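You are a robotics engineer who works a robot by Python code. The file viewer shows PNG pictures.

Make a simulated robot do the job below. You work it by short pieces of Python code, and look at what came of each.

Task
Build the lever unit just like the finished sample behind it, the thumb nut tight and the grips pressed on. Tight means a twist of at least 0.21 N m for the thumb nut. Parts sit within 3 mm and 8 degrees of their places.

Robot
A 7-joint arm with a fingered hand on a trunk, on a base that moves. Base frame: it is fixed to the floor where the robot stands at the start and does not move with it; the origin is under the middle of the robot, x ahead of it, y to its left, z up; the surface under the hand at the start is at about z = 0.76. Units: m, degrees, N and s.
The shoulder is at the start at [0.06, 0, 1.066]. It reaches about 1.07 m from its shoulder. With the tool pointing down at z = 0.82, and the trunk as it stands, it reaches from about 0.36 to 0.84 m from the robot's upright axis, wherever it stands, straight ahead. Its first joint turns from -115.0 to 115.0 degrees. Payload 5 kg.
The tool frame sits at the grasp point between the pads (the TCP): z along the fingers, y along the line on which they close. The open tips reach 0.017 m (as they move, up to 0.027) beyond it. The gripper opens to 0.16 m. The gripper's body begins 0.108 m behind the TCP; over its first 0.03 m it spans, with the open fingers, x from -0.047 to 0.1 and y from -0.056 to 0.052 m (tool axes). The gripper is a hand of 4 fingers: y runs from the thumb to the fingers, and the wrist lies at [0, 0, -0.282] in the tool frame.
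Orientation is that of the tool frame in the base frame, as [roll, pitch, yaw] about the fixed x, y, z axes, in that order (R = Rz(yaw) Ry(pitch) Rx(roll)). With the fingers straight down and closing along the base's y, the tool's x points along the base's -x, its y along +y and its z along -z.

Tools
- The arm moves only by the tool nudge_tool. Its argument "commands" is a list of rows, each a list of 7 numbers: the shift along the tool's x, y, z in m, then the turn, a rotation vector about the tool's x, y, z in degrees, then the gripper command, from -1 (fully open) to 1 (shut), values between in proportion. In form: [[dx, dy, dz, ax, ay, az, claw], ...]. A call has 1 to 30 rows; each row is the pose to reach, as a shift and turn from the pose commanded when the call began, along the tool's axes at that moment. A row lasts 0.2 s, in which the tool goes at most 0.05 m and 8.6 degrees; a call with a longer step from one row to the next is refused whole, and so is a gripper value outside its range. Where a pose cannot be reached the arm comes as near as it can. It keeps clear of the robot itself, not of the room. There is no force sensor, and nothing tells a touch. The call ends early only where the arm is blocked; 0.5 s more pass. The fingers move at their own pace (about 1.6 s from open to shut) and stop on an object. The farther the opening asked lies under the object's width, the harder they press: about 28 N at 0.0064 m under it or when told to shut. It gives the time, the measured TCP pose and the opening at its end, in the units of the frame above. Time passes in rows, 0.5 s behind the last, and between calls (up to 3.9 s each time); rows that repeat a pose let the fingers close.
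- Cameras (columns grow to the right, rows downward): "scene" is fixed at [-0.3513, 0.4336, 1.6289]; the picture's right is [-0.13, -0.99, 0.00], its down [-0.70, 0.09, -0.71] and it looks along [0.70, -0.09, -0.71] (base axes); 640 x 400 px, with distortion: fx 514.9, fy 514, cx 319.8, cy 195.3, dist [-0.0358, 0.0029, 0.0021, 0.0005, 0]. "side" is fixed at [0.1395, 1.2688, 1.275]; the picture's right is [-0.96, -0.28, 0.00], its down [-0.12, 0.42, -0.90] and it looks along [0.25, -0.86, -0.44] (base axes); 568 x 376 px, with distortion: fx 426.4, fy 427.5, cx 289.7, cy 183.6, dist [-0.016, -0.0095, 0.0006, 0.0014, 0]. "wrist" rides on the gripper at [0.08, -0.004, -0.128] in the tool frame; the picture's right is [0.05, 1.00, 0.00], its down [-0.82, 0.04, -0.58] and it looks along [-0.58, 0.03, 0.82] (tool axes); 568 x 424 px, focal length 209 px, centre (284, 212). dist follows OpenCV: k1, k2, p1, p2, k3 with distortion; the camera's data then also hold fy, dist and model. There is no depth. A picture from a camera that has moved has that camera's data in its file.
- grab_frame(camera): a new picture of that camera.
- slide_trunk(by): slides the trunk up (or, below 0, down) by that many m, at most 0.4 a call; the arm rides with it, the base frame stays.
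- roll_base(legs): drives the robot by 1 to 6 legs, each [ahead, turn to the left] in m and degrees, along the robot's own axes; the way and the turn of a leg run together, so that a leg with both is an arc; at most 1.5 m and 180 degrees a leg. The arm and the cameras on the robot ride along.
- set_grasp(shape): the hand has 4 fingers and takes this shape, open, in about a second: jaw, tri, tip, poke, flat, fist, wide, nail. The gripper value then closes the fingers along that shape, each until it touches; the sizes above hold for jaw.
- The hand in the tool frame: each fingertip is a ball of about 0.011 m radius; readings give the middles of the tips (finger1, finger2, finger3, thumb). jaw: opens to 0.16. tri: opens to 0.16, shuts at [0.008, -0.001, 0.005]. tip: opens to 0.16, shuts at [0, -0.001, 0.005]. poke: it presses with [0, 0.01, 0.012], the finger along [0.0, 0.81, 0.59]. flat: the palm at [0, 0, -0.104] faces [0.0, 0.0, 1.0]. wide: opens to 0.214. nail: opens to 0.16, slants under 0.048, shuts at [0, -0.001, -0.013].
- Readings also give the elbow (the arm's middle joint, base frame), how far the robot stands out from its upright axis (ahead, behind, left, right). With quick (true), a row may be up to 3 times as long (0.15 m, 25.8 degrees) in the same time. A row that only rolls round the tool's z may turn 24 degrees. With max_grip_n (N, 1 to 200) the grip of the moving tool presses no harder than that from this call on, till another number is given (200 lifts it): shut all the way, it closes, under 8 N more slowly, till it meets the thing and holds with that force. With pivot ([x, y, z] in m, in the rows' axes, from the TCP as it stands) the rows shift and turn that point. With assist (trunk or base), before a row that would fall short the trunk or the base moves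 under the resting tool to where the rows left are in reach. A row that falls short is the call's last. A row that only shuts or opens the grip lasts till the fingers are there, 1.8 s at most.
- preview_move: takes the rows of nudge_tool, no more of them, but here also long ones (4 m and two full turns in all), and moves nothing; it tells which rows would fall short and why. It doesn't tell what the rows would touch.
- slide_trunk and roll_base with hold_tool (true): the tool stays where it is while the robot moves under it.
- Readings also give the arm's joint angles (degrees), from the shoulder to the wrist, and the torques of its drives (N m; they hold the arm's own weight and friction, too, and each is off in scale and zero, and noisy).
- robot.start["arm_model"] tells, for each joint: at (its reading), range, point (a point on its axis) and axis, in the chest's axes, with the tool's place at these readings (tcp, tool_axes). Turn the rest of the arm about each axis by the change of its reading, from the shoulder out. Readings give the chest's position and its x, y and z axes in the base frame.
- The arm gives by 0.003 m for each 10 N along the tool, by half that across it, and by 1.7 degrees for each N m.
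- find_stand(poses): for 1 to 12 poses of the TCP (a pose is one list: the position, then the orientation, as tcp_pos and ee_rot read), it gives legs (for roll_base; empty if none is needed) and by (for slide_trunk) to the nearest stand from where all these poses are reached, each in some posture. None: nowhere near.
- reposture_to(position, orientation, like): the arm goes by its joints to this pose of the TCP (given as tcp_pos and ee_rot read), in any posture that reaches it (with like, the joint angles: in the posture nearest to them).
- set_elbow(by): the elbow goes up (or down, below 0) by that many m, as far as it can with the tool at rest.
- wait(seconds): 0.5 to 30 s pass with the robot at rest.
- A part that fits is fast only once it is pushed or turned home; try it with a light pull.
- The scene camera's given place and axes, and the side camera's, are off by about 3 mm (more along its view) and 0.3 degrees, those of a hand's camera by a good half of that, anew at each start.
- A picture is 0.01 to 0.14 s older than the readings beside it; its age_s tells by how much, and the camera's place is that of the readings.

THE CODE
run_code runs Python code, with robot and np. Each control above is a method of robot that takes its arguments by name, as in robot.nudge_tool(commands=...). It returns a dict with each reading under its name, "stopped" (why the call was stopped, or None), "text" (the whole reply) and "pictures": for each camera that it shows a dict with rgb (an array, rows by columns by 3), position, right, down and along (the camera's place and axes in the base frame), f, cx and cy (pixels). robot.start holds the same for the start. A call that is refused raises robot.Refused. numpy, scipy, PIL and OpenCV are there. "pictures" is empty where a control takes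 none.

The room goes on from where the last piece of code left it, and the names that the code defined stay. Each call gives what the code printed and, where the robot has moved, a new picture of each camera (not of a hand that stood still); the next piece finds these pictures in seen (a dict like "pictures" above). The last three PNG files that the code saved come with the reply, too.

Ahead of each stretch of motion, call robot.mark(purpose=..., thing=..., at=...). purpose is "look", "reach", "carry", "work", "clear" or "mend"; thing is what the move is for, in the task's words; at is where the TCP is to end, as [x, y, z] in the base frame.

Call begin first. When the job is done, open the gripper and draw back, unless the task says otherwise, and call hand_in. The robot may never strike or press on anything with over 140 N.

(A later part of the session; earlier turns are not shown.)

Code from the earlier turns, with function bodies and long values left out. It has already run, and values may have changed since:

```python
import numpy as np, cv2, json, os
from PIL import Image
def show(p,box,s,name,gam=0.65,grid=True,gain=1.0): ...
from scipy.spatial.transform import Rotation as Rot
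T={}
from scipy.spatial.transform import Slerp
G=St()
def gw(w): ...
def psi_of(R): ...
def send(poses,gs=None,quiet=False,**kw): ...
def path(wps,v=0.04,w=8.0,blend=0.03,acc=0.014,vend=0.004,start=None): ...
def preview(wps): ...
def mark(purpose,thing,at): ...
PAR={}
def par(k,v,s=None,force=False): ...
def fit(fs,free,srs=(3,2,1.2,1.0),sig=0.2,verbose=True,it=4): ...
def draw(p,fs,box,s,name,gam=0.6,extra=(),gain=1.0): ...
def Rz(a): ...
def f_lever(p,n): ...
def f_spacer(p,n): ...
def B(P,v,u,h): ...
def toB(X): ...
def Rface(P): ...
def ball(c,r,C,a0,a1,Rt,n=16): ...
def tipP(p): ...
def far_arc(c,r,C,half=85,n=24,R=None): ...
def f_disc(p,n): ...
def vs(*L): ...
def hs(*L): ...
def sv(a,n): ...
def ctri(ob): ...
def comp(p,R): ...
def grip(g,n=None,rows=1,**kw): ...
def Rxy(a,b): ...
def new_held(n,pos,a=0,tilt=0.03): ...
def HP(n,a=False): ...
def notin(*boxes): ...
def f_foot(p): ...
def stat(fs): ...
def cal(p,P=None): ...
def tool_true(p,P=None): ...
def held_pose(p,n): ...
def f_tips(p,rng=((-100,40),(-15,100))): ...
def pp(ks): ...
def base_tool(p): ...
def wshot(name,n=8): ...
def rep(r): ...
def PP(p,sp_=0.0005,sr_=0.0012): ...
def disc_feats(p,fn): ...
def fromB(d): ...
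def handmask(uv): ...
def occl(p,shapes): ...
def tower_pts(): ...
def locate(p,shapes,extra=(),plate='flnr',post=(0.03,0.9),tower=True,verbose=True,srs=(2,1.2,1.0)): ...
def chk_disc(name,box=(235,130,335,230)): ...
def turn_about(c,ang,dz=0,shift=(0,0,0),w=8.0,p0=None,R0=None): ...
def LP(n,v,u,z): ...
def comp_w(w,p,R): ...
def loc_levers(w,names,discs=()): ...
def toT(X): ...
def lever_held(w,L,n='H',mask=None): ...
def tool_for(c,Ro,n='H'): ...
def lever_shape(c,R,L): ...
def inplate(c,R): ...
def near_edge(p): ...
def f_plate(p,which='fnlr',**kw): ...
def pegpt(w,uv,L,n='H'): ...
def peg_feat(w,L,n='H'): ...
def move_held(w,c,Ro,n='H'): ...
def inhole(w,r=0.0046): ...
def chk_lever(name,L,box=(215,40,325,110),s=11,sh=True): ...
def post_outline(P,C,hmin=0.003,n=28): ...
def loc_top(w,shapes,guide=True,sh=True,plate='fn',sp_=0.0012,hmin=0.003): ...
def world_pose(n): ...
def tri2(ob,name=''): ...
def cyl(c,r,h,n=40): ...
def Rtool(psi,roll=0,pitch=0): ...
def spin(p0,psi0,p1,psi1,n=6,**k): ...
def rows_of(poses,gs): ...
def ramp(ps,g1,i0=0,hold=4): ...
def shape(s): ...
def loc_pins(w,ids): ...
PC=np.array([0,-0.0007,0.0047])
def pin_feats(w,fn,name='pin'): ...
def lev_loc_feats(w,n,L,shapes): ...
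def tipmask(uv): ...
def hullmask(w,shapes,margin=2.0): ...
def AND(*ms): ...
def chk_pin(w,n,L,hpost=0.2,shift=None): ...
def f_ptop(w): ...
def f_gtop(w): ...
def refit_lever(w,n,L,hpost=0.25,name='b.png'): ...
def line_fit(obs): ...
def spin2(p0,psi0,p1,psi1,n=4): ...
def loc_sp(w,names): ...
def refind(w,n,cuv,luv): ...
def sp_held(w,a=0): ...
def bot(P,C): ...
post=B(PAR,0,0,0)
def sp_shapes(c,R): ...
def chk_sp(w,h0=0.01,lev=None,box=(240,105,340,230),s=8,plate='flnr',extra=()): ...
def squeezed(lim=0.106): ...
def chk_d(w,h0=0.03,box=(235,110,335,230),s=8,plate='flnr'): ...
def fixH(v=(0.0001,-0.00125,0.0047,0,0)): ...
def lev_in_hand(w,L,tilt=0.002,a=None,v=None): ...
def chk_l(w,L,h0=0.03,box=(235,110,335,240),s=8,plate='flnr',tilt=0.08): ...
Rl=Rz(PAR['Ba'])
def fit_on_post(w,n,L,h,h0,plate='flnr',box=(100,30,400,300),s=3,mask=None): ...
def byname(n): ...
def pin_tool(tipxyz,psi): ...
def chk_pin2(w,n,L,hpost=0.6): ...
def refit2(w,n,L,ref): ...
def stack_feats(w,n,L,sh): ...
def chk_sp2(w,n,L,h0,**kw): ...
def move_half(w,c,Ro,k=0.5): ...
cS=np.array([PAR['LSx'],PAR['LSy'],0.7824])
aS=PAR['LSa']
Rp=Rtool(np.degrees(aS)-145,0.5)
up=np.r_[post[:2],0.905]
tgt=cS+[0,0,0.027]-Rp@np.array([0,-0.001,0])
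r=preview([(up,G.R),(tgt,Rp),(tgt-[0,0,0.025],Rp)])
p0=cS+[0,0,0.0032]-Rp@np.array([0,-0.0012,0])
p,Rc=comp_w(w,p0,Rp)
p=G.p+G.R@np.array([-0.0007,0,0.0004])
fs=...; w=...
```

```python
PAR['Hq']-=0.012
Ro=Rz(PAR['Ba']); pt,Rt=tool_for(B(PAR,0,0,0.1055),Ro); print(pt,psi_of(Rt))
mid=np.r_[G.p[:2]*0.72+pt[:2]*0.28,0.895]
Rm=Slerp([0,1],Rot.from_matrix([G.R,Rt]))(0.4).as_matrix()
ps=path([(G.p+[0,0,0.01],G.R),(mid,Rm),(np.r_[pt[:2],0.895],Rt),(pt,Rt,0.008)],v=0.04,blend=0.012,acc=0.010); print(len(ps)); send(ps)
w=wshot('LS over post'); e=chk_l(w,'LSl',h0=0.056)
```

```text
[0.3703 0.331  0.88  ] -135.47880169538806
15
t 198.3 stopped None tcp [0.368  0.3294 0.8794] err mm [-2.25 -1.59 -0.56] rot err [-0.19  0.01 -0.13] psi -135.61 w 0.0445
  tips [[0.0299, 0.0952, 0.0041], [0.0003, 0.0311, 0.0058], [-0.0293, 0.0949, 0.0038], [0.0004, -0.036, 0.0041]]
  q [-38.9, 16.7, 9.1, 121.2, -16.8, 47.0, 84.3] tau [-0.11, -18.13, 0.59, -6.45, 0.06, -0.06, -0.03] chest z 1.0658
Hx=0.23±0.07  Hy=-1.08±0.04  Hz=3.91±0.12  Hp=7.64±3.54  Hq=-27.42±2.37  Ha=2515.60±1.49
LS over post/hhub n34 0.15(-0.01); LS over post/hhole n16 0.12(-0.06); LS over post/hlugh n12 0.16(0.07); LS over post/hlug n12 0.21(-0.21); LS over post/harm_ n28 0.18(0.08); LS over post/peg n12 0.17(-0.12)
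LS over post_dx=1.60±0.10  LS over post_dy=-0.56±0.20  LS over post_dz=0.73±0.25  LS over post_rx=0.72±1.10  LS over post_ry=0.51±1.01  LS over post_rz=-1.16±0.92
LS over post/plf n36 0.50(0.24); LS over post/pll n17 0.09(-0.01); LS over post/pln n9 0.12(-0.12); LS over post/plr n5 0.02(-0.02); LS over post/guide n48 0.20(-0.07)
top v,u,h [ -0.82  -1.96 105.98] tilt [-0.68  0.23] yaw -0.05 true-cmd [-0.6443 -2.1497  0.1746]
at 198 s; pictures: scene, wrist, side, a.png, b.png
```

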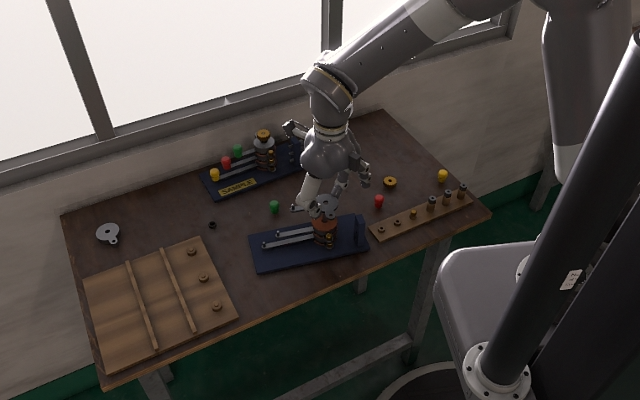

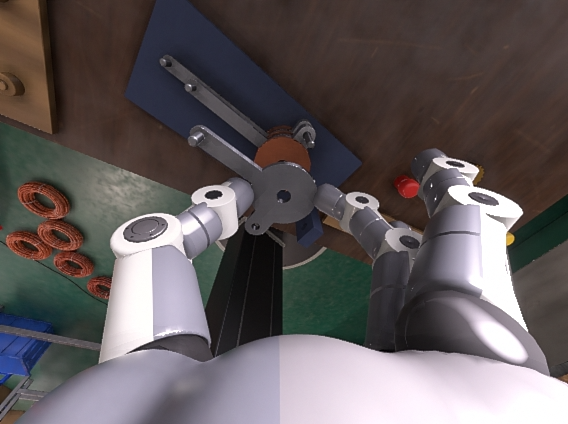

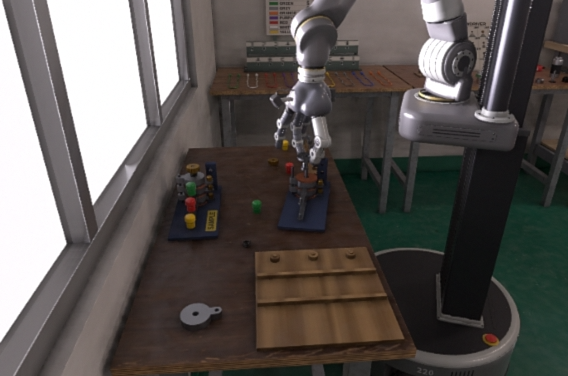

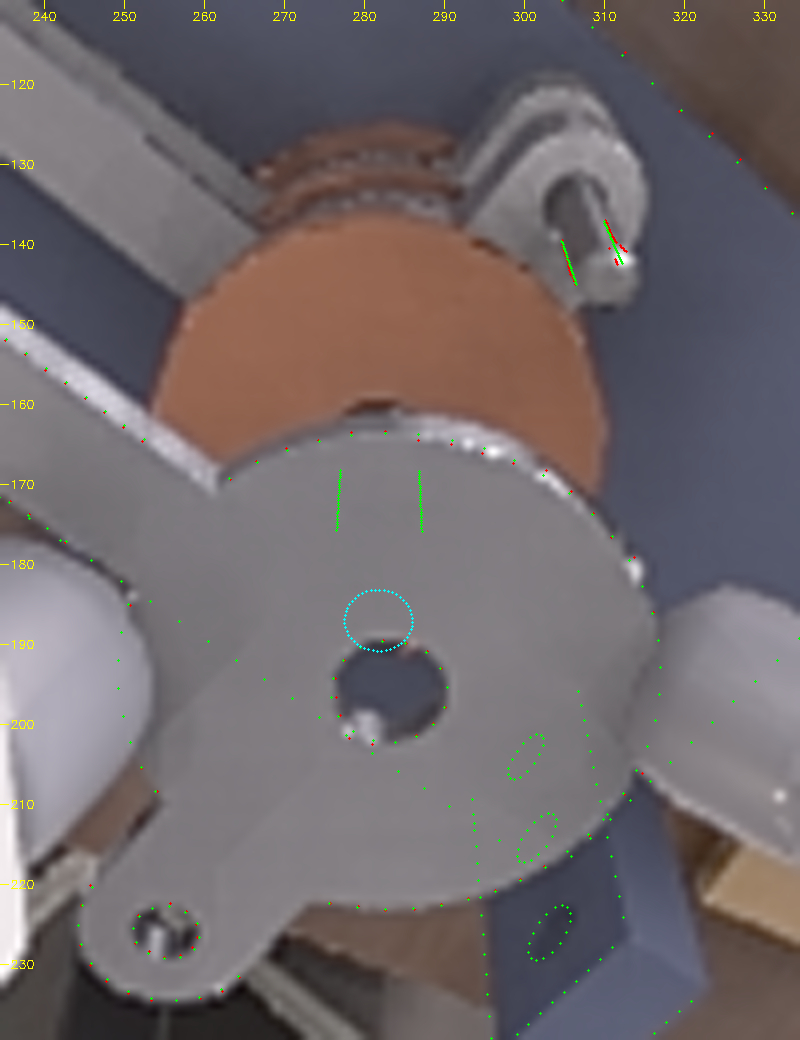

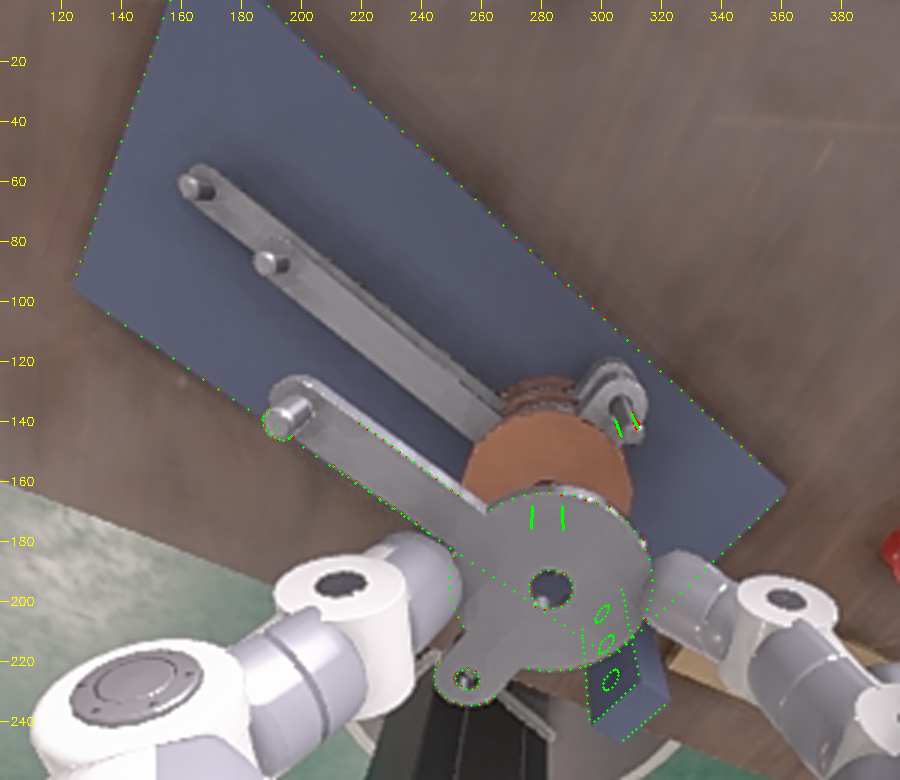

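```python
p,R=move_half(w,B(PAR,0,0,0.1022),Rl); print((p-G.p)*1e3)
send(path([(p,R)],v=0.005))
w=wshot('LS at tip'); e=chk_l(w,'LSl',h0=0.056,box=(255,165,315,225),s=12)
if np.hypot(*e[:2])<0.002 and e[2]>0.1002:
    p,R=move_half(w,B(PAR,0,0,0.084),Rl); print((p-G.p)*1e3)
    p1=p.copy(); p1[2]=G.p[2]-0.001
    send([(p1,R)]+path([(p,R)],v=0.005,start=(p1,R)))
    w=wshot('LS on thread'); e=chk_l(w,'LSl',h0=0.056,box=(255,165,315,225),s=12)
```

```text
[ 0.2518  0.9728 -3.6995]
t 198.8 stopped None tcp [0.3699 0.3317 0.8765] err mm [-0.69 -0.21  0.23] rot err [-0.09  0.08 -0.28] psi -135.71 w 0.0445
  tips [[0.0299, 0.0952, 0.0041], [0.0003, 0.0311, 0.0058], [-0.0293, 0.0949, 0.0038], [0.0004, -0.036, 0.0041]]
  q [-38.3, 17.5, 9.3, 120.8, -15.9, 47.0, 83.3] tau [0.24, -18.02, 0.88, -6.31, 0.01, 0.08, -0.16] chest z 1.0658
Hx=0.24±0.07  Hy=-1.10±0.04  Hz=3.87±0.12  Hp=7.88±3.56  Hq=-29.85±2.45  Ha=2515.55±1.52
LS at tip/hhub n34 0.16(0.00); LS at tip/hhole n16 0.12(-0.03); LS at tip/hlugh n12 0.30(0.30); LS at tip/hlug n12 0.11(-0.10); LS at tip/harm_ n28 0.17(0.12); LS at tip/peg n12 0.14(-0.01)
LS at tip_dx=0.84±0.10  LS at tip_dy=-0.68±0.19  LS at tip_dz=0.28±0.27  LS at tip_rx=0.56±1.10  LS at tip_ry=0.13±1.03  LS at tip_rz=-0.26±0.89
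LS at tip/plf n39 0.47(0.12); LS at tip/pll n17 0.07(-0.02); LS at tip/pln n9 0.14(-0.14); LS at tip/plr n4 0.28(-0.28); LS at tip/guide n48 0.16(0.01)
top v,u,h [  0.49   0.13 102.66] tilt [ 0.14 -0.  ] yaw -0.10 true-cmd [ 0.1524 -0.8939  0.5079]
[ -0.3997  -0.652  -18.4089]
t 200.3 stopped None tcp [0.3699 0.3329 0.8595] err mm [-0.22  1.62  1.59] rot err [-0.04  0.15 -0.29] psi -135.62 w 0.0445
  tips [[0.0299, 0.0952, 0.0041], [0.0003, 0.0311, 0.0058], [-0.0293, 0.0949, 0.0038], [0.0004, -0.036, 0.0041]]
  q [-38.6, 19.5, 9.1, 121.1, -15.6, 44.1, 84.6] tau [-0.46, -18.5, 0.33, -5.51, 0.08, 0.02, -0.08] chest z 1.0658
Hx=0.21±0.08  Hy=-1.17±0.04  Hz=4.05±0.14  Hp=13.05±3.57  Hq=-33.01±2.55  Ha=2518.43±1.48
LS on thread/hhub n34 0.15(-0.00); LS on thread/hhole n16 0.33(0.09); LS on thread/hlugh n12 0.18(-0.01); LS on thread/hlug n12 0.12(-0.11); LS on thread/harm_ n28 0.16(0.01); LS on thread/peg n11 0.24(-0.03)
LS on thread_dx=0.61±0.08  LS on thread_dy=-1.08±0.17  LS on thread_dz=0.03±0.25  LS on thread_rx=0.46±1.10  LS on thread_ry=0.24±1.03  LS on thread_rz=-0.60±0.86
LS on thread/plf n35 0.31(0.06); LS on thread/pll n17 0.12(0.01); LS on thread/pln n18 0.08(-0.01); LS on thread/plr n3 0.43(-0.43); LS on thread/guide n48 0.16(-0.02)
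top v,u,h [ 0.4   0.98 85.18] tilt [0.04 0.29] yaw 0.14 true-cmd [0.3933 0.5423 1.6166]
at 200 s; pictures: scene, wrist, side, a.png, b.png
```

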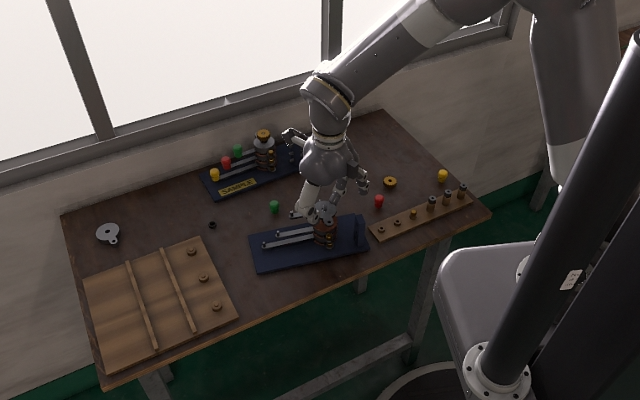

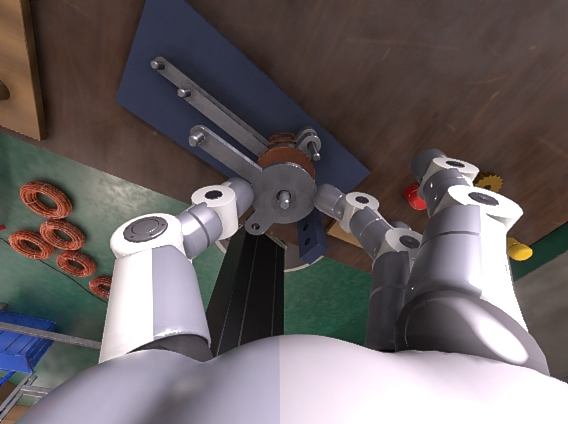

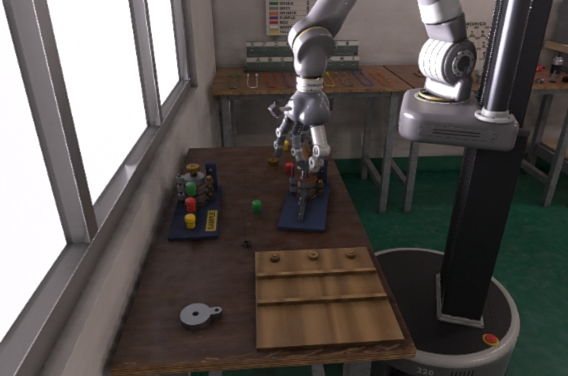

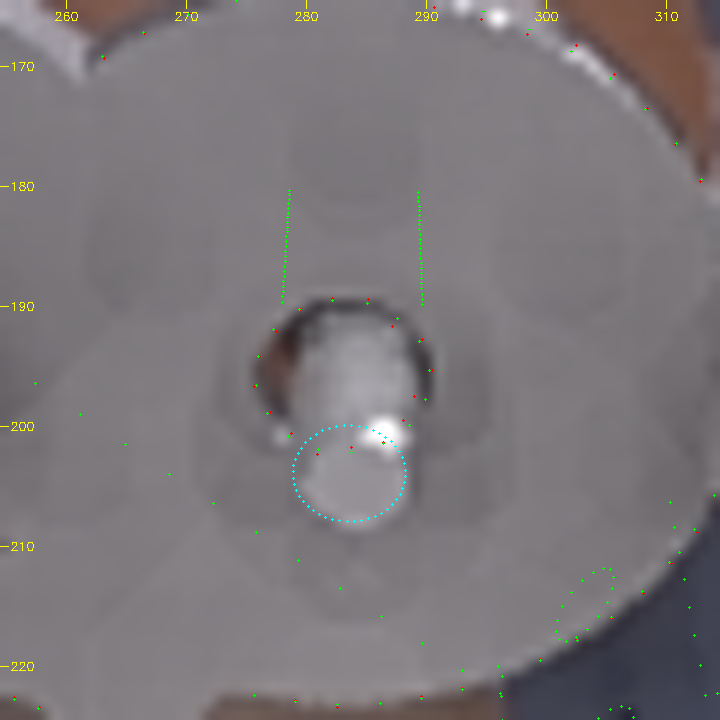

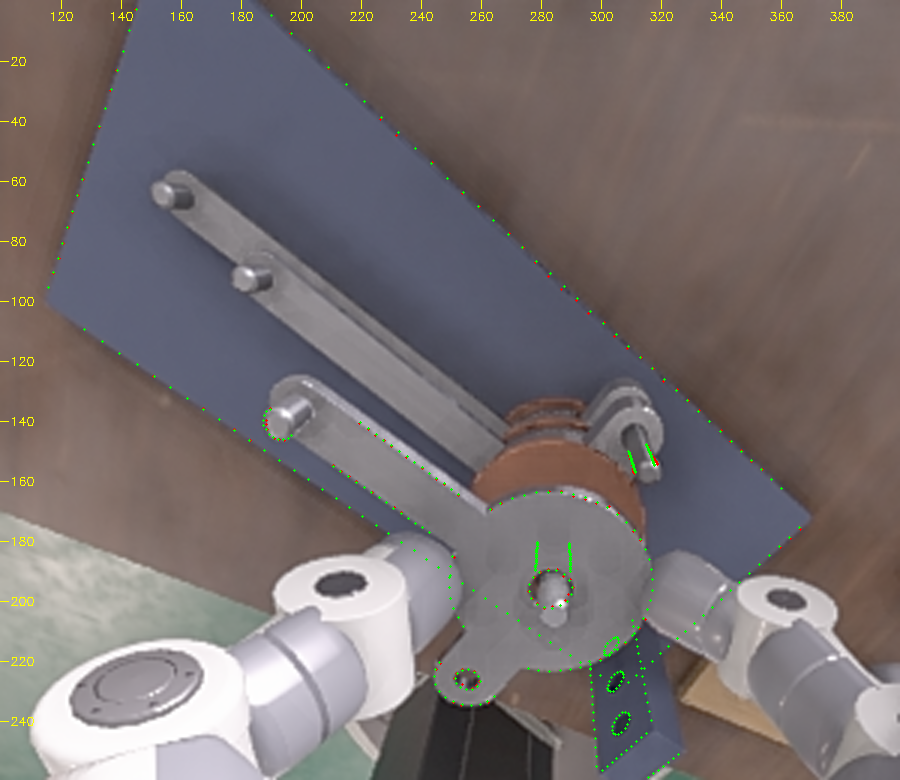

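```python
p,R=move_half(w,B(PAR,0.0001,-0.0001,0.069),Rl); print((p-G.p)*1e3)
p1=p.copy(); p1[2]=G.p[2]-0.001; q0=PAR['Hq']
send([(p1,R)]+path([(p,R)],v=0.005,start=(p1,R),vend=0.005))
w=wshot('LS past shoulder'); e=chk_l(w,'LSl',h0=0.056)
if abs(PAR['Hz']-0.004)<0.001 and abs(PAR['Hq']-q0)<0.04:
    p,R=move_half(w,B(PAR,0,0,0.0578),Rl); print((p-G.p)*1e3)
    send(path([(p,R)],v=0.006,vend=0.003))
    w=wshot('LS down'); e=chk_l(w,'LSl',h0=0.06)
```

```text
[  0.0594  -0.8647 -15.3788]
t 201.4 stopped None tcp [0.3696 0.3305 0.8422] err mm [-0.57  0.05 -0.25] rot err [ 0.1   0.17 -0.16] psi -135.62 w 0.0445
  tips [[0.0299, 0.0952, 0.0041], [0.0003, 0.0311, 0.0058], [-0.0293, 0.0949, 0.0038], [0.0003, -0.0356, 0.0044]]
  q [-38.4, 21.0, 8.9, 122.1, -14.8, 40.8, 85.2] tau [0.66, -19.18, -0.1, -4.78, -0.08, 0.06, -0.09] chest z 1.0658
Hx=0.32±0.08  Hy=-1.27±0.04  Hz=4.03±0.14  Hp=7.97±3.71  Hq=-34.23±2.51  Ha=2512.61±1.54
LS past shoulder/hhub n34 0.18(-0.00); LS past shoulder/hhole n14 0.25(-0.13); LS past shoulder/hlugh n12 0.08(0.06); LS past shoulder/hlug n12 0.13(-0.09); LS past shoulder/harm_ n28 0.19(0.10); LS past shoulder/peg n11 0.35(0.35)
LS past shoulder_dx=1.26±0.08  LS past shoulder_dy=-0.46±0.16  LS past shoulder_dz=0.81±0.26  LS past shoulder_rx=0.91±1.11  LS past shoulder_ry=0.23±1.06  LS past shoulder_rz=-0.19±0.90
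LS past shoulder/plf n33 0.32(0.14); LS past shoulder/pll n16 0.10(0.01); LS past shoulder/pln n17 0.06(-0.04); LS past shoulder/plr n1 0.50(-0.50); LS past shoulder/guide n48 0.17(0.01)
top v,u,h [ 0.51 -0.7  68.77] tilt [ 0.22 -0.36] yaw -0.17 true-cmd [ 0.6893 -0.4084  0.5527]
[ -0.2787   0.4343 -10.6885]
t 202.2 stopped None tcp [0.37   0.3309 0.8326] err mm [0.08 0.01 0.79] rot err [ 0.33 -0.02 -0.02] psi -135.30 w 0.0444
  tips [[0.0299, 0.0952, 0.0041], [0.0003, 0.0311, 0.0058], [-0.0293, 0.0949, 0.0038], [0.0005, -0.0351, 0.0043]]
  q [-39.2, 22.1, 8.5, 122.6, -15.2, 38.7, 86.5] tau [-0.55, -19.67, 0.68, -5.12, 0.02, -0.08, -0.1] chest z 1.0658
Hx=0.21±0.07  Hy=-1.16±0.04  Hz=4.14±0.14  Hp=11.06±3.66  Hq=-39.37±2.47  Ha=2511.80±1.51
LS down/hhub n32 0.12(-0.00); LS down/hhole n13 0.32(-0.15); LS down/hlugh n12 0.10(0.09); LS down/hlug n12 0.12(-0.08); LS down/harm_ n28 0.13(0.01); LS down/peg n10 0.23(0.20)
LS down_dx=0.29±0.07  LS down_dy=-0.38±0.16  LS down_dz=0.10±0.27  LS down_rx=0.25±1.12  LS down_ry=-0.40±1.05  LS down_rz=0.03±0.93
LS down/plf n30 0.26(0.03); LS down/pll n15 0.05(0.00); LS down/pln n16 0.08(0.04); LS down/guide n48 0.20(0.01)
top v,u,h [-0.01 -0.3  58.31] tilt [-0.12  0.16] yaw 0.10 true-cmd [ 0.3669 -0.3627  0.8959]
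at 202 s; pictures: scene, wrist, side, a.png, b.png
```

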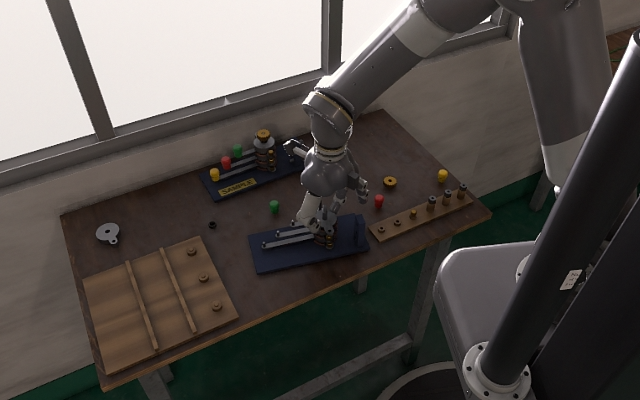

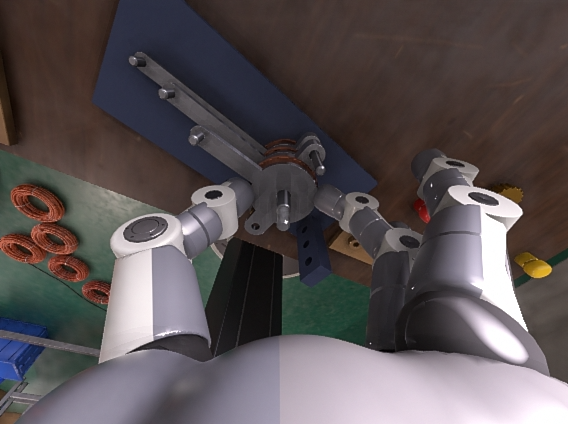

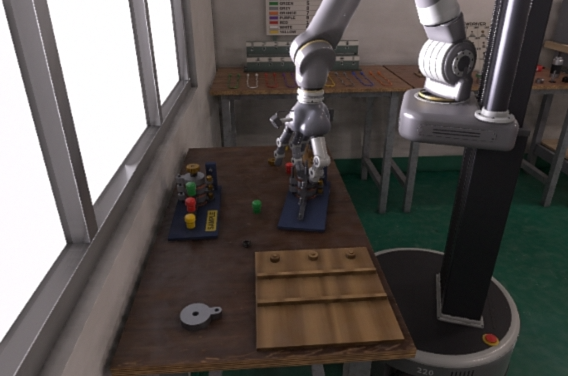

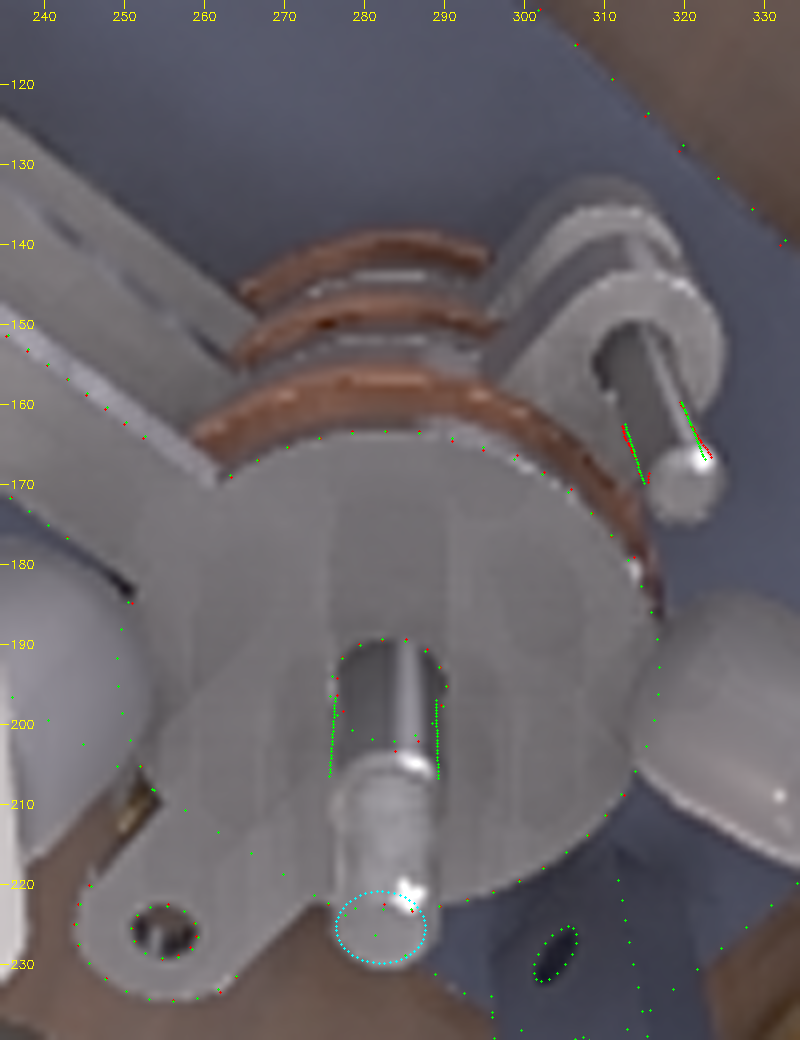

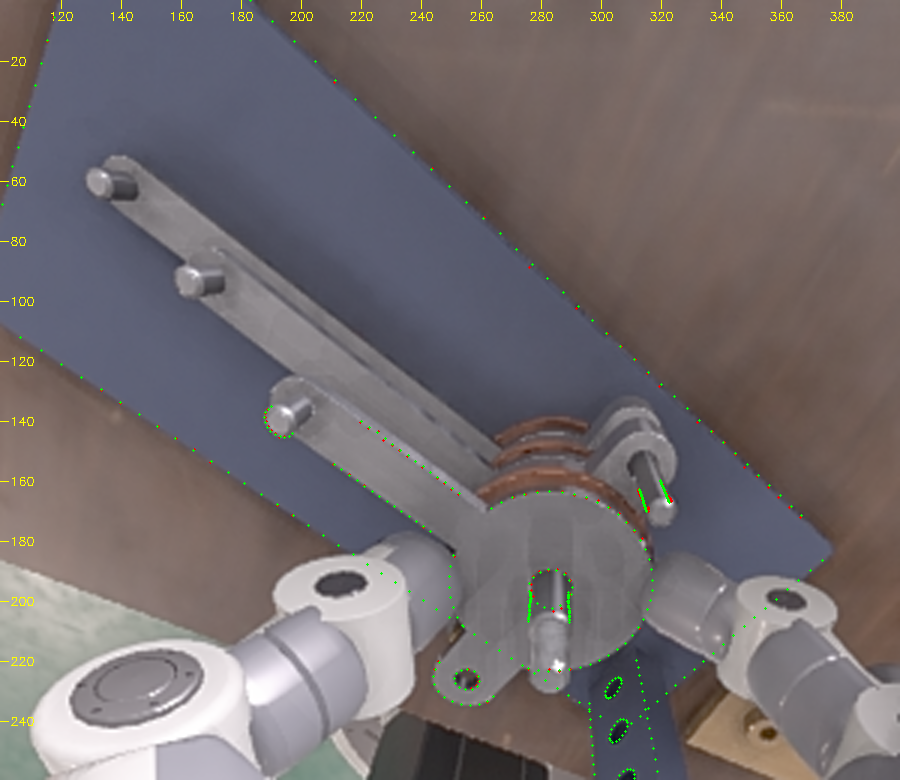

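```python
mark('clear','short lever',G.p+[0,0,0.065])
p0=G.p.copy()
send([(p0+[0,0,-0.0010],G.R),(p0+[0,0,-0.0016],G.R),(p0+[0,0,-0.0016],G.R),(p0+[0,0,-0.0016],G.R)],[gw(0.046),gw(0.051),gw(0.057),gw(0.063)])
w=wshot('LS released'); fit_on_post(w,'M3','LSl',0.055,0.06)
```

```text
t 204.1 stopped None tcp [0.3696 0.3302 0.831 ] err mm [-0.29 -0.62  0.75] rot err [-0.18  0.    0.08] psi -135.21 w 0.0633
  tips [[0.0303, 0.1243, -0.014], [0.0004, 0.0413, 0.0065], [-0.0303, 0.124, -0.0154], [0.0, -0.0437, 0.0042]]
  q [-39.6, 22.4, 8.2, 122.3, -15.7, 39.1, 86.8] tau [0.26, -19.02, 0.41, -5.14, 0.07, -0.02, -0.12] chest z 1.0658
LS released_dx=0.57±0.05  LS released_dy=0.15±0.11  LS released_dz=-0.21±0.07  LS released_rx=-0.66±0.87  LS released_ry=0.53±0.82  LS released_rz=-0.13±0.55
M3x=370.03±0.06  M3y=331.77±0.05  M3z=825.54±0.13  M3p=-10.36±3.76  M3q=-3.32±2.77  M3a=154.49±1.52
LS released/mhub n38 0.11(-0.00); LS released/mlugh n12 0.10(0.10); LS released/mlug n12 0.04(0.01); LS released/marm_ n28 0.15(0.00); LS released/peg n12 0.30(0.30)
v,u,h [ 0.32 -0.18 55.27] tilt [-0.1   0.62] yaw 0.35
at 204 s; pictures: scene, wrist, side, a.png
```

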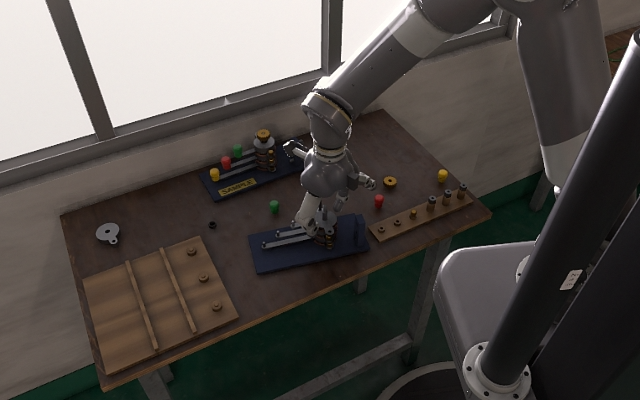

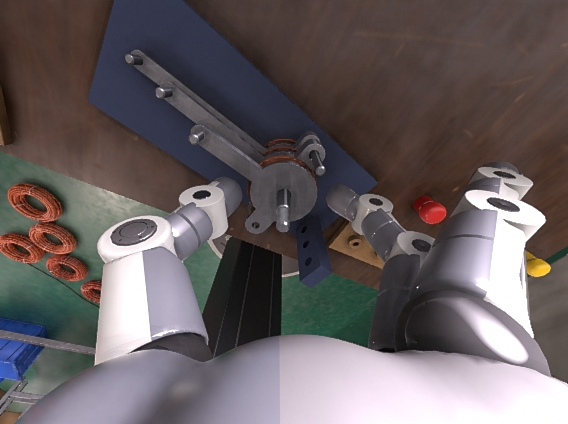

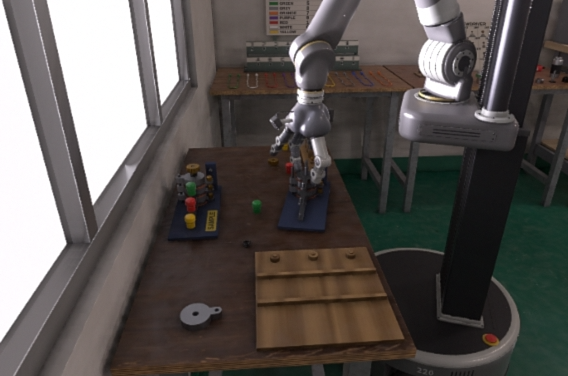

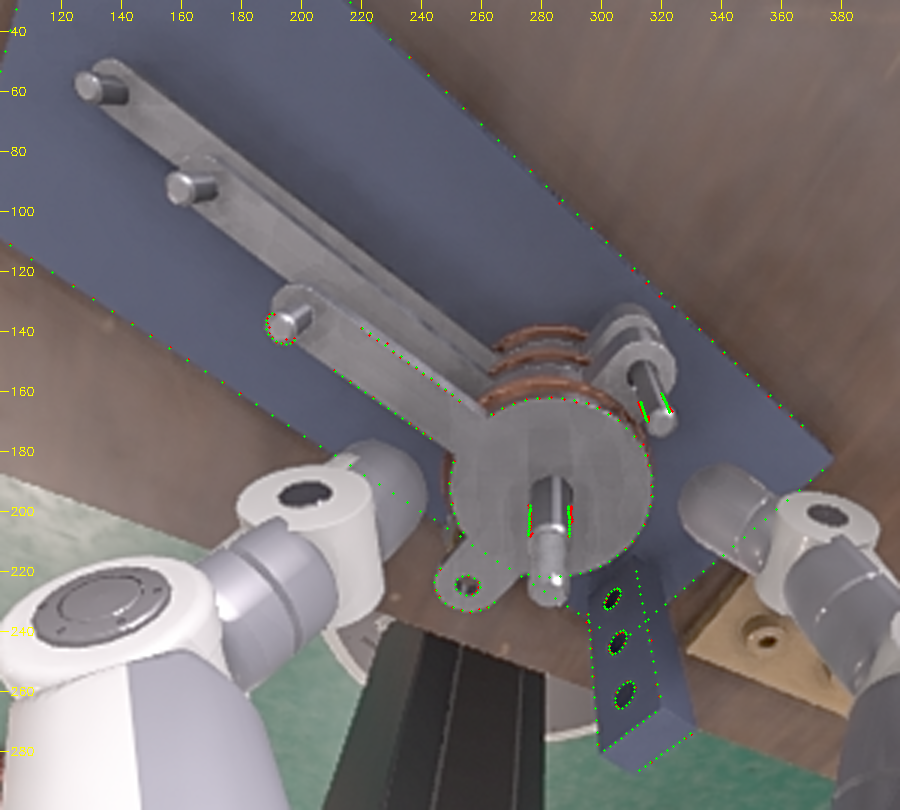

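```python
Rp=Rtool(-46,4.5); gp=T['pin3']-[0,0,0.0027]; tgt=gp+[0,0,0.026]-Rp@PC
up=np.r_[post[:2],0.905]
mark('reach','brass pin',gp-Rp@PC)
ps=path([(up,G.R),(np.r_[tgt[:2]*0.88+up[:2]*0.12,0.885],Rtool(-60,4)),(tgt,Rp)],v=0.04,w=8.3,blend=0.015)
print(np.array([np.r_[toB(p)*1e3,psi_of(R_)] for p,R_ in ps]).round(0)[[0,1,2,3,-5,-4,-3,-2,-1]])
send(ps,ramp(ps,gw(0.023),i0=4))
w=wshot('above pin3'); fs=loc_pins(w,[3]); draw(w,fs,(230,140,340,280),7,'a.png')
tp,Rt=tool_true(w); print('true-cmd',(tp-w['cp'])*1e3,'off',(tp-w['_tool'][0])*1e3,'pin in tool',Rt.T@(T['pin3']-tp)*1e3)
```

```text
[[   0.   -1.   73. -135.]
 [   0.   -1.   99. -135.]
 [   0.   -5.  134. -133.]
 [   0.  -24.  132. -125.]
 [   1. -162.  117.  -68.]
 [   1. -181.  111.  -60.]
 [   1. -194.   79.  -53.]
 [   1. -202.   56.  -48.]
 [   1. -206.   46.  -46.]]
t 207.7 stopped None tcp [0.4013 0.1263 0.8155] err mm [ 0.52 -2.14 -1.08] rot err [-0.25 -0.01 -0.02] psi -46.01 w 0.0231
  tips [[0.0307, 0.1247, -0.0151], [0.001, 0.0219, 0.0058], [-0.0307, 0.1258, -0.0161], [0.0002, -0.0237, 0.0037]]
  q [-8.8, 14.6, 10.9, 139.3, -9.3, 25.9, -28.8] tau [0.12, -15.26, 0.14, -3.72, 0.09, -0.16, -0.09] chest z 1.0658
above pin3/pinfar n10 0.32(-0.08); above pin3/pinnear n12 0.14(-0.05)
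true-cmd [ 0.8916 -1.2955 -1.1121] off [ 0.3675  0.8468 -0.0296] pin in tool [ 1.6377 -2.1059 26.8408]
at 208 s; pictures: scene, wrist, side, a.png
```

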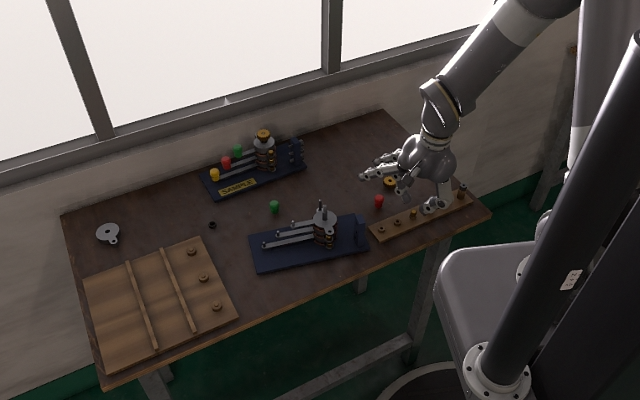

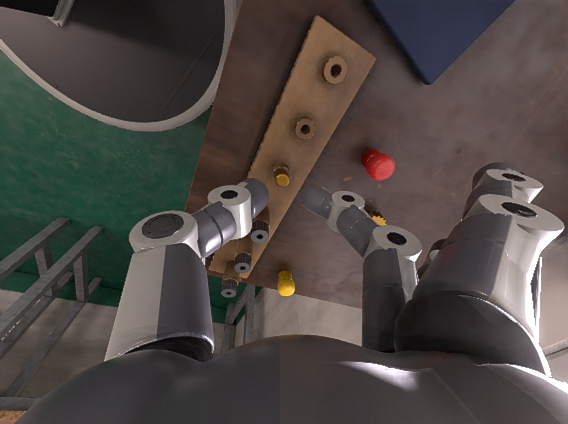

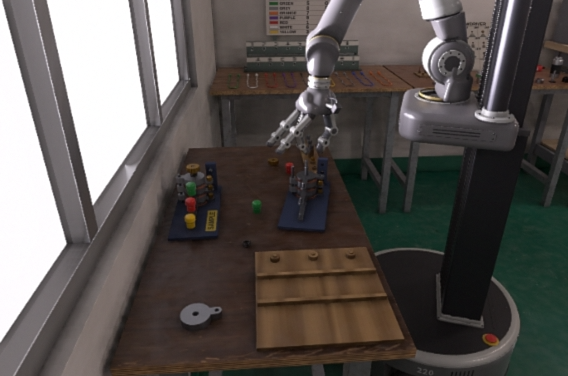

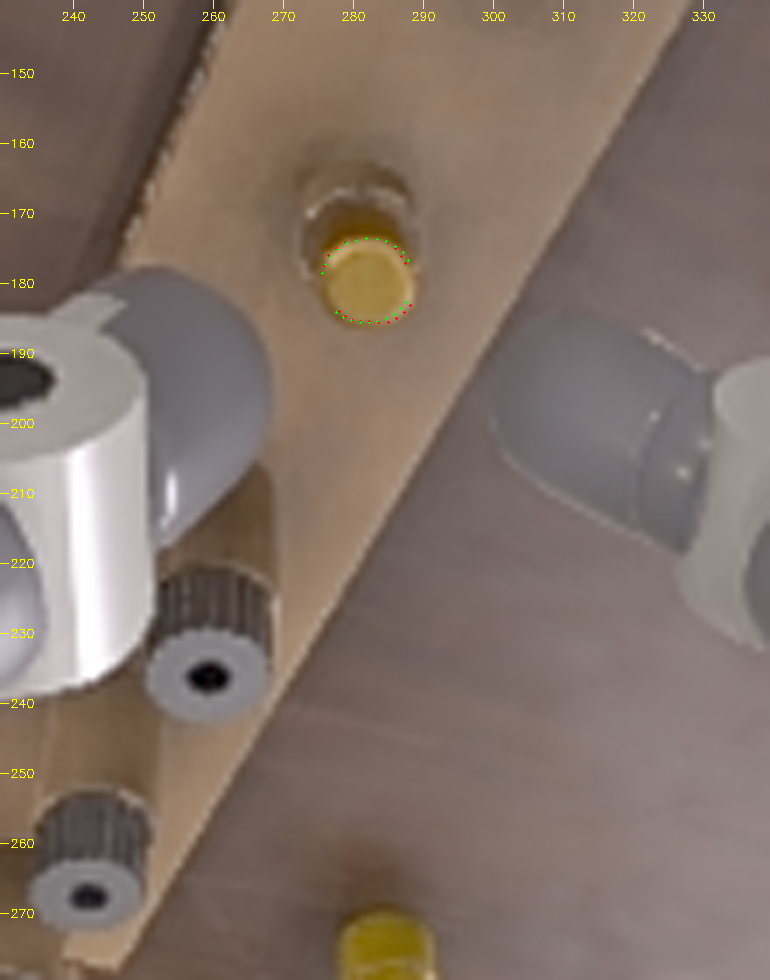

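```python
p0=gp-Rp@PC; p,Rc=comp_w(w,p0,Rp); p=p0+0.35*(p-p0); p[2]=p0[2]; print(p)
send(path([(p,Rc)],v=0.012))
w=wshot('at pin3'); fs=loc_pins(w,[3]); draw(w,fs,(230,140,340,280),7,'a.png')
tp,Rt=tool_true(w); d=Rt.T@(T['pin3']-tp); print('true-cmd',(tp-w['cp'])*1e3,'off',(tp-w['_tool'][0])*1e3,'pin in tool',d*1e3)
```

```text
[0.4004 0.1289 0.7906]
t 208.7 stopped None tcp [0.4016 0.1281 0.7908] err mm [ 1.21 -0.85  0.19] rot err [-0.1  -0.08 -0.02] psi -46.00 w 0.023
  tips [[0.0307, 0.1247, -0.0151], [0.001, 0.0219, 0.0058], [-0.0294, 0.1257, -0.0151], [0.0002, -0.0237, 0.0037]]
  q [-9.2, 18.7, 10.3, 139.5, -8.8, 20.7, -27.0] tau [-0.07, -15.67, 0.19, -2.73, 0.2, -0.2, -0.06] chest z 1.0658
at pin3/pinfar n10 0.63(-0.46); at pin3/pinnear n12 0.16(-0.13)
true-cmd [ 1.3229 -0.5692 -0.0124] off [ 0.1089  0.2834 -0.2044] pin in tool [ 0.7835 -1.1372  1.9429]
at 209 s; pictures: scene, wrist, side, a.png
```

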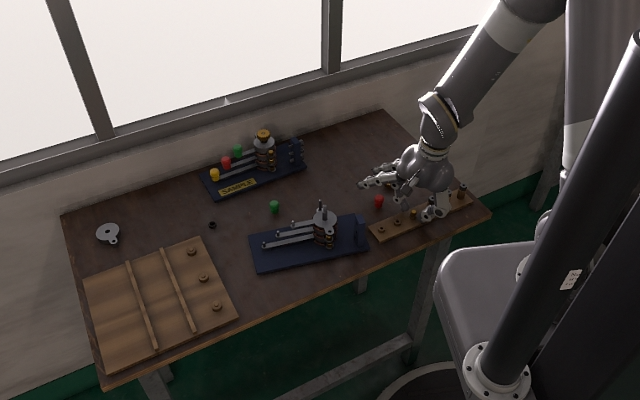

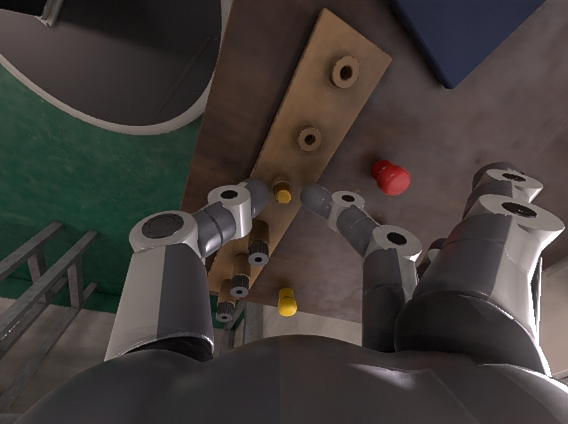

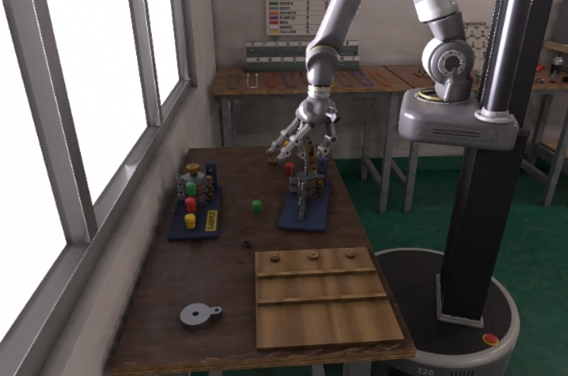

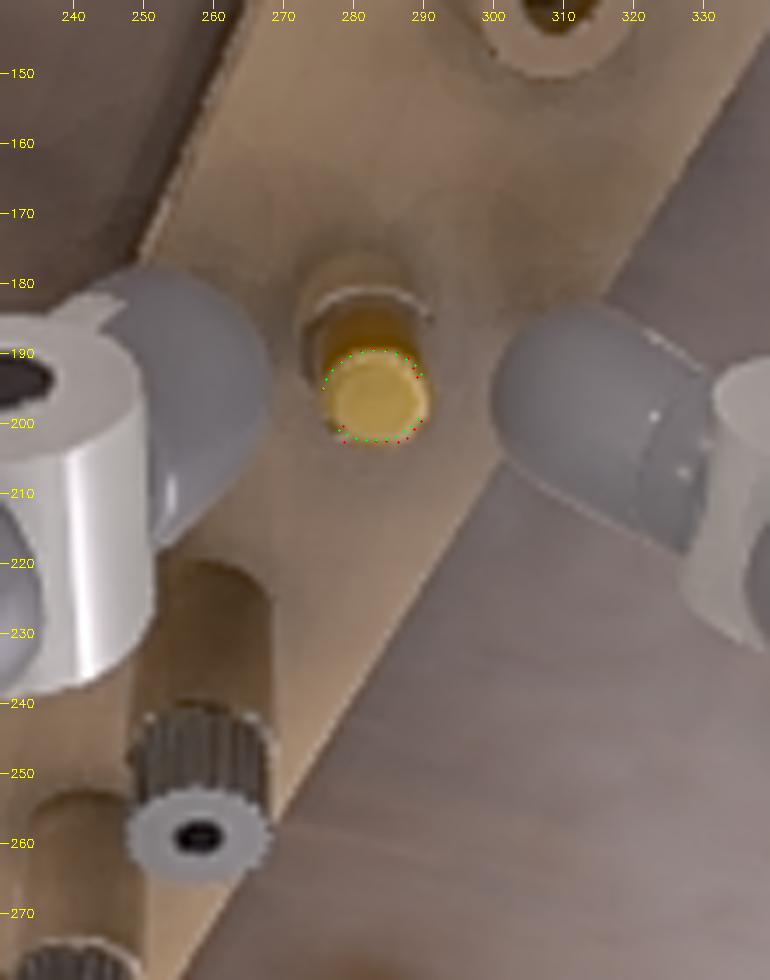

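```python
p=G.p+G.R@np.array([0.0004,-0.0003,-0.0009])
send([(p,G.R)]*5,[G.g,1,1,1,1],max_grip_n=5)
w=wshot('grip pin3',6); fs=loc_pins(w,[3]); tp,Rt=tool_true(w); d=Rt.T@(T['pin3']-tp); print('pin in tool',d*1e3); wg=w
cM3,RM3=world_pose('M3')(PAR); lug3=cM3-RM3[:,0]*0.036
if squeezed(0.112) and abs(d[0])<0.0018 and d[2]<0.0042:
    mark('carry','brass pin',lug3+[0,0,0.016])
    send(path([(G.p+[0,0,0.010],G.R,0.004),(G.p+[0,0,0.03],G.R,0.015)],blend=0,vend=0.008))
    w=wshot('lift pin3',6)
Image.fromarray(np.hstack([show(x,(268,172,300,210),14,None,gain=1.3) for x in(byname('lift pin2'),wg,w)])).save('a.png')
```

```text
t 210.7 stopped None tcp [0.4004 0.1277 0.7915] err mm [ 0.52 -1.22  0.08] rot err [ 0.07 -0.06  0.01] psi -45.98 w 0.0081
  tips [[0.0306, 0.1032, -0.0002], [0.0001, 0.0139, 0.0065], [-0.0305, 0.1013, 0.001], [-0.0003, -0.0162, 0.0038]]
  q [-9.0, 18.5, 10.3, 139.7, -8.8, 20.7, -27.1] tau [0.05, -15.31, 0.78, -3.08, 0.17, -0.1, -0.16] chest z 1.0658
grip pin3/pinfar n10 0.13(-0.08); grip pin3/pinnear n11 0.48(-0.01)
pin in tool [0.3718 0.3757 2.9779]
t 212.1 stopped None tcp [0.3983 0.1291 0.8228] err mm [-1.6   0.1   1.34] rot err [-0.01 -0.22 -0.08] psi -46.06 w 0.0081
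  tips [[0.03, 0.0998, 0.0009], [0.0001, 0.0139, 0.0065], [-0.0303, 0.1, 0.0019], [-0.0003, -0.0162, 0.0038]]
  q [-7.7, 13.2, 12.0, 139.8, -8.3, 26.6, -30.0] tau [0.09, -13.68, 0.26, -4.2, 0.11, -0.07, -0.14] chest z 1.0658
at 212 s; pictures: scene, wrist, side, a.png
```

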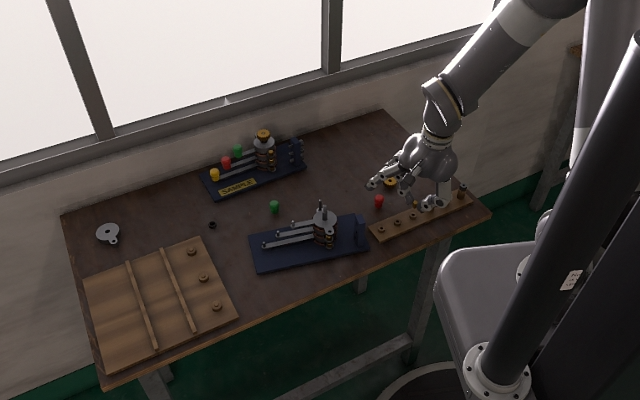

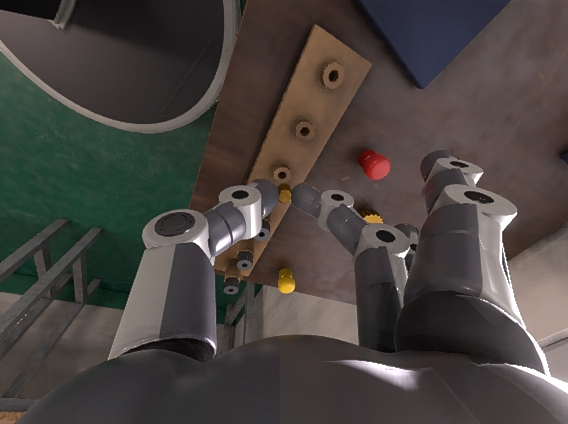

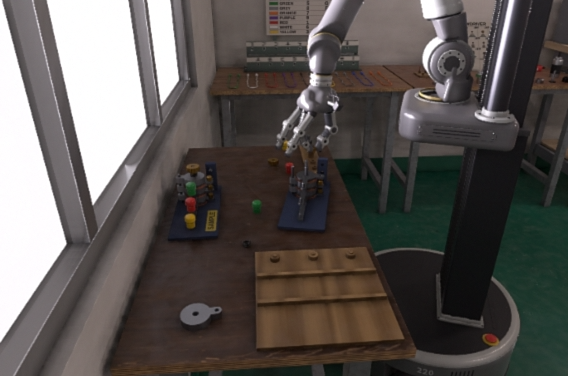

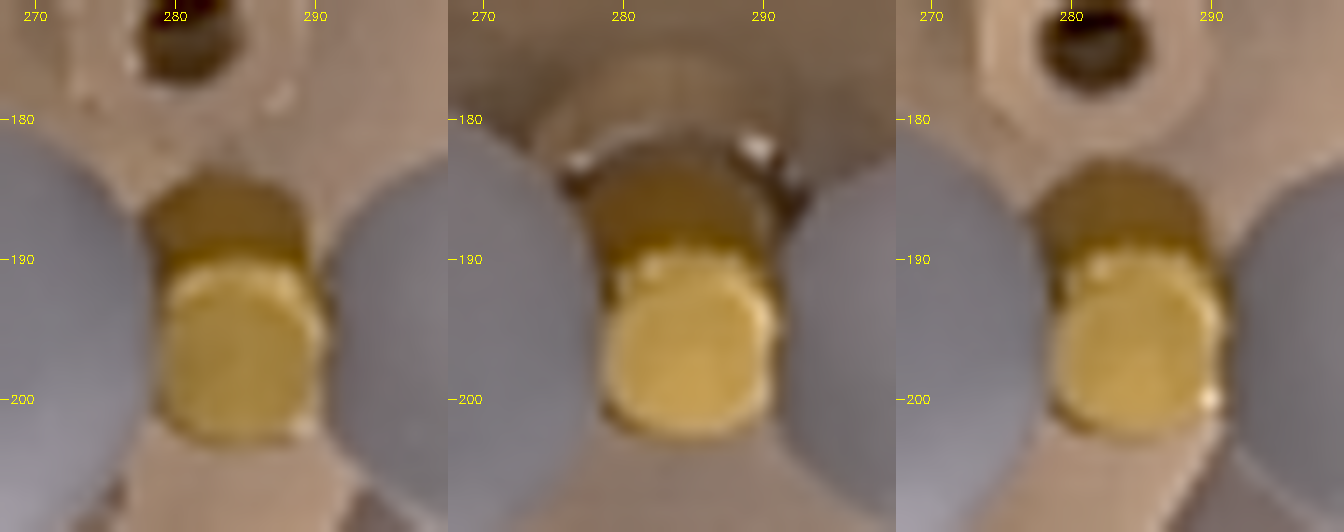

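```python
for k,v in zip('xyzpq',(0.0002,-0.0003,0.0030,-0.075,0)): par('H'+k,v,0.002,True)
par('Ha',0,None,True)
pt,Rt=pin_tool(lug3+[0,0,0.0055],-39.5); print(pt,toB(pt))
hi=B(PAR,0,0,0.116)[2]
ps=path([(np.r_[G.p[:2]*0.88+pt[:2]*0.12,hi],Rtool(-45,4.5)),(np.r_[pt[:2],hi],Rt),(pt,Rt)],v=0.035,blend=0.010,acc=0.012)
print(np.array([np.r_[toB(p)*1e3,psi_of(R_)] for p,R_ in ps]).round(0)); send(ps)
w=wshot('pin3 over lug'); e=chk_pin2(w,'M3','LSl',hpost=0.85)
```

```text
[0.3347 0.3262 0.85  ] [-0.0355 -0.0005  0.0797]
[[  -1. -201.   61.  -46.]
 [  -2. -194.   81.  -46.]
 [  -4. -183.  109.  -45.]
 [  -9. -153.  116.  -44.]
 [ -15. -121.  116.  -43.]
 [ -20.  -89.  116.  -42.]
 [ -26.  -57.  116.  -41.]
 [ -31.  -25.  116.  -40.]
 [ -35.   -1.  108.  -40.]
 [ -35.   -1.   89.  -39.]
 [ -35.   -1.   80.  -40.]]
t 214.7 stopped None tcp [0.3331 0.324  0.8496] err mm [-1.55 -2.11 -0.4 ] rot err [ 0.05 -0.04 -0.14] psi -39.64 w 0.0082
  tips [[0.03, 0.0998, 0.0009], [0.0001, 0.0139, 0.0065], [-0.0303, 0.1, 0.0019], [-0.0003, -0.0162, 0.0038]]
  q [-29.9, 16.7, 21.8, 128.9, -21.3, 36.8, 0.7] tau [0.2, -16.12, 1.67, -4.97, 0.19, -0.2, -0.15] chest z 1.0658
pin3 over lug/mhub n15 0.13(0.09); pin3 over lug/mlugh n6 0.19(-0.08); pin3 over lug/mlug n8 0.12(-0.12); pin3 over lug/marm_ n26 0.10(-0.08); pin3 over lug/peg n11 0.57(-0.05); pin3 over lug/post n0 0.00(0.00); pin3 over lug/ptop n12 0.12(-0.12); pin3 over lug/pln n35 0.10(-0.06); pin3 over lug/pll n17 0.04(-0.02); pin3 over lug/plf n25 0.44(0.43)
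Hx=0.37±0.06  Hy=-0.45±0.09
off [-0.1873  0.5406  0.0913] true-cmd [-1.7405 -1.5725 -0.3134] tip-hole (base) [-1.948  -1.5762  5.1751] hole in tool [-0.1243  0.4116 24.3012]
at 215 s; pictures: scene, wrist, side, a.png, b.png
```

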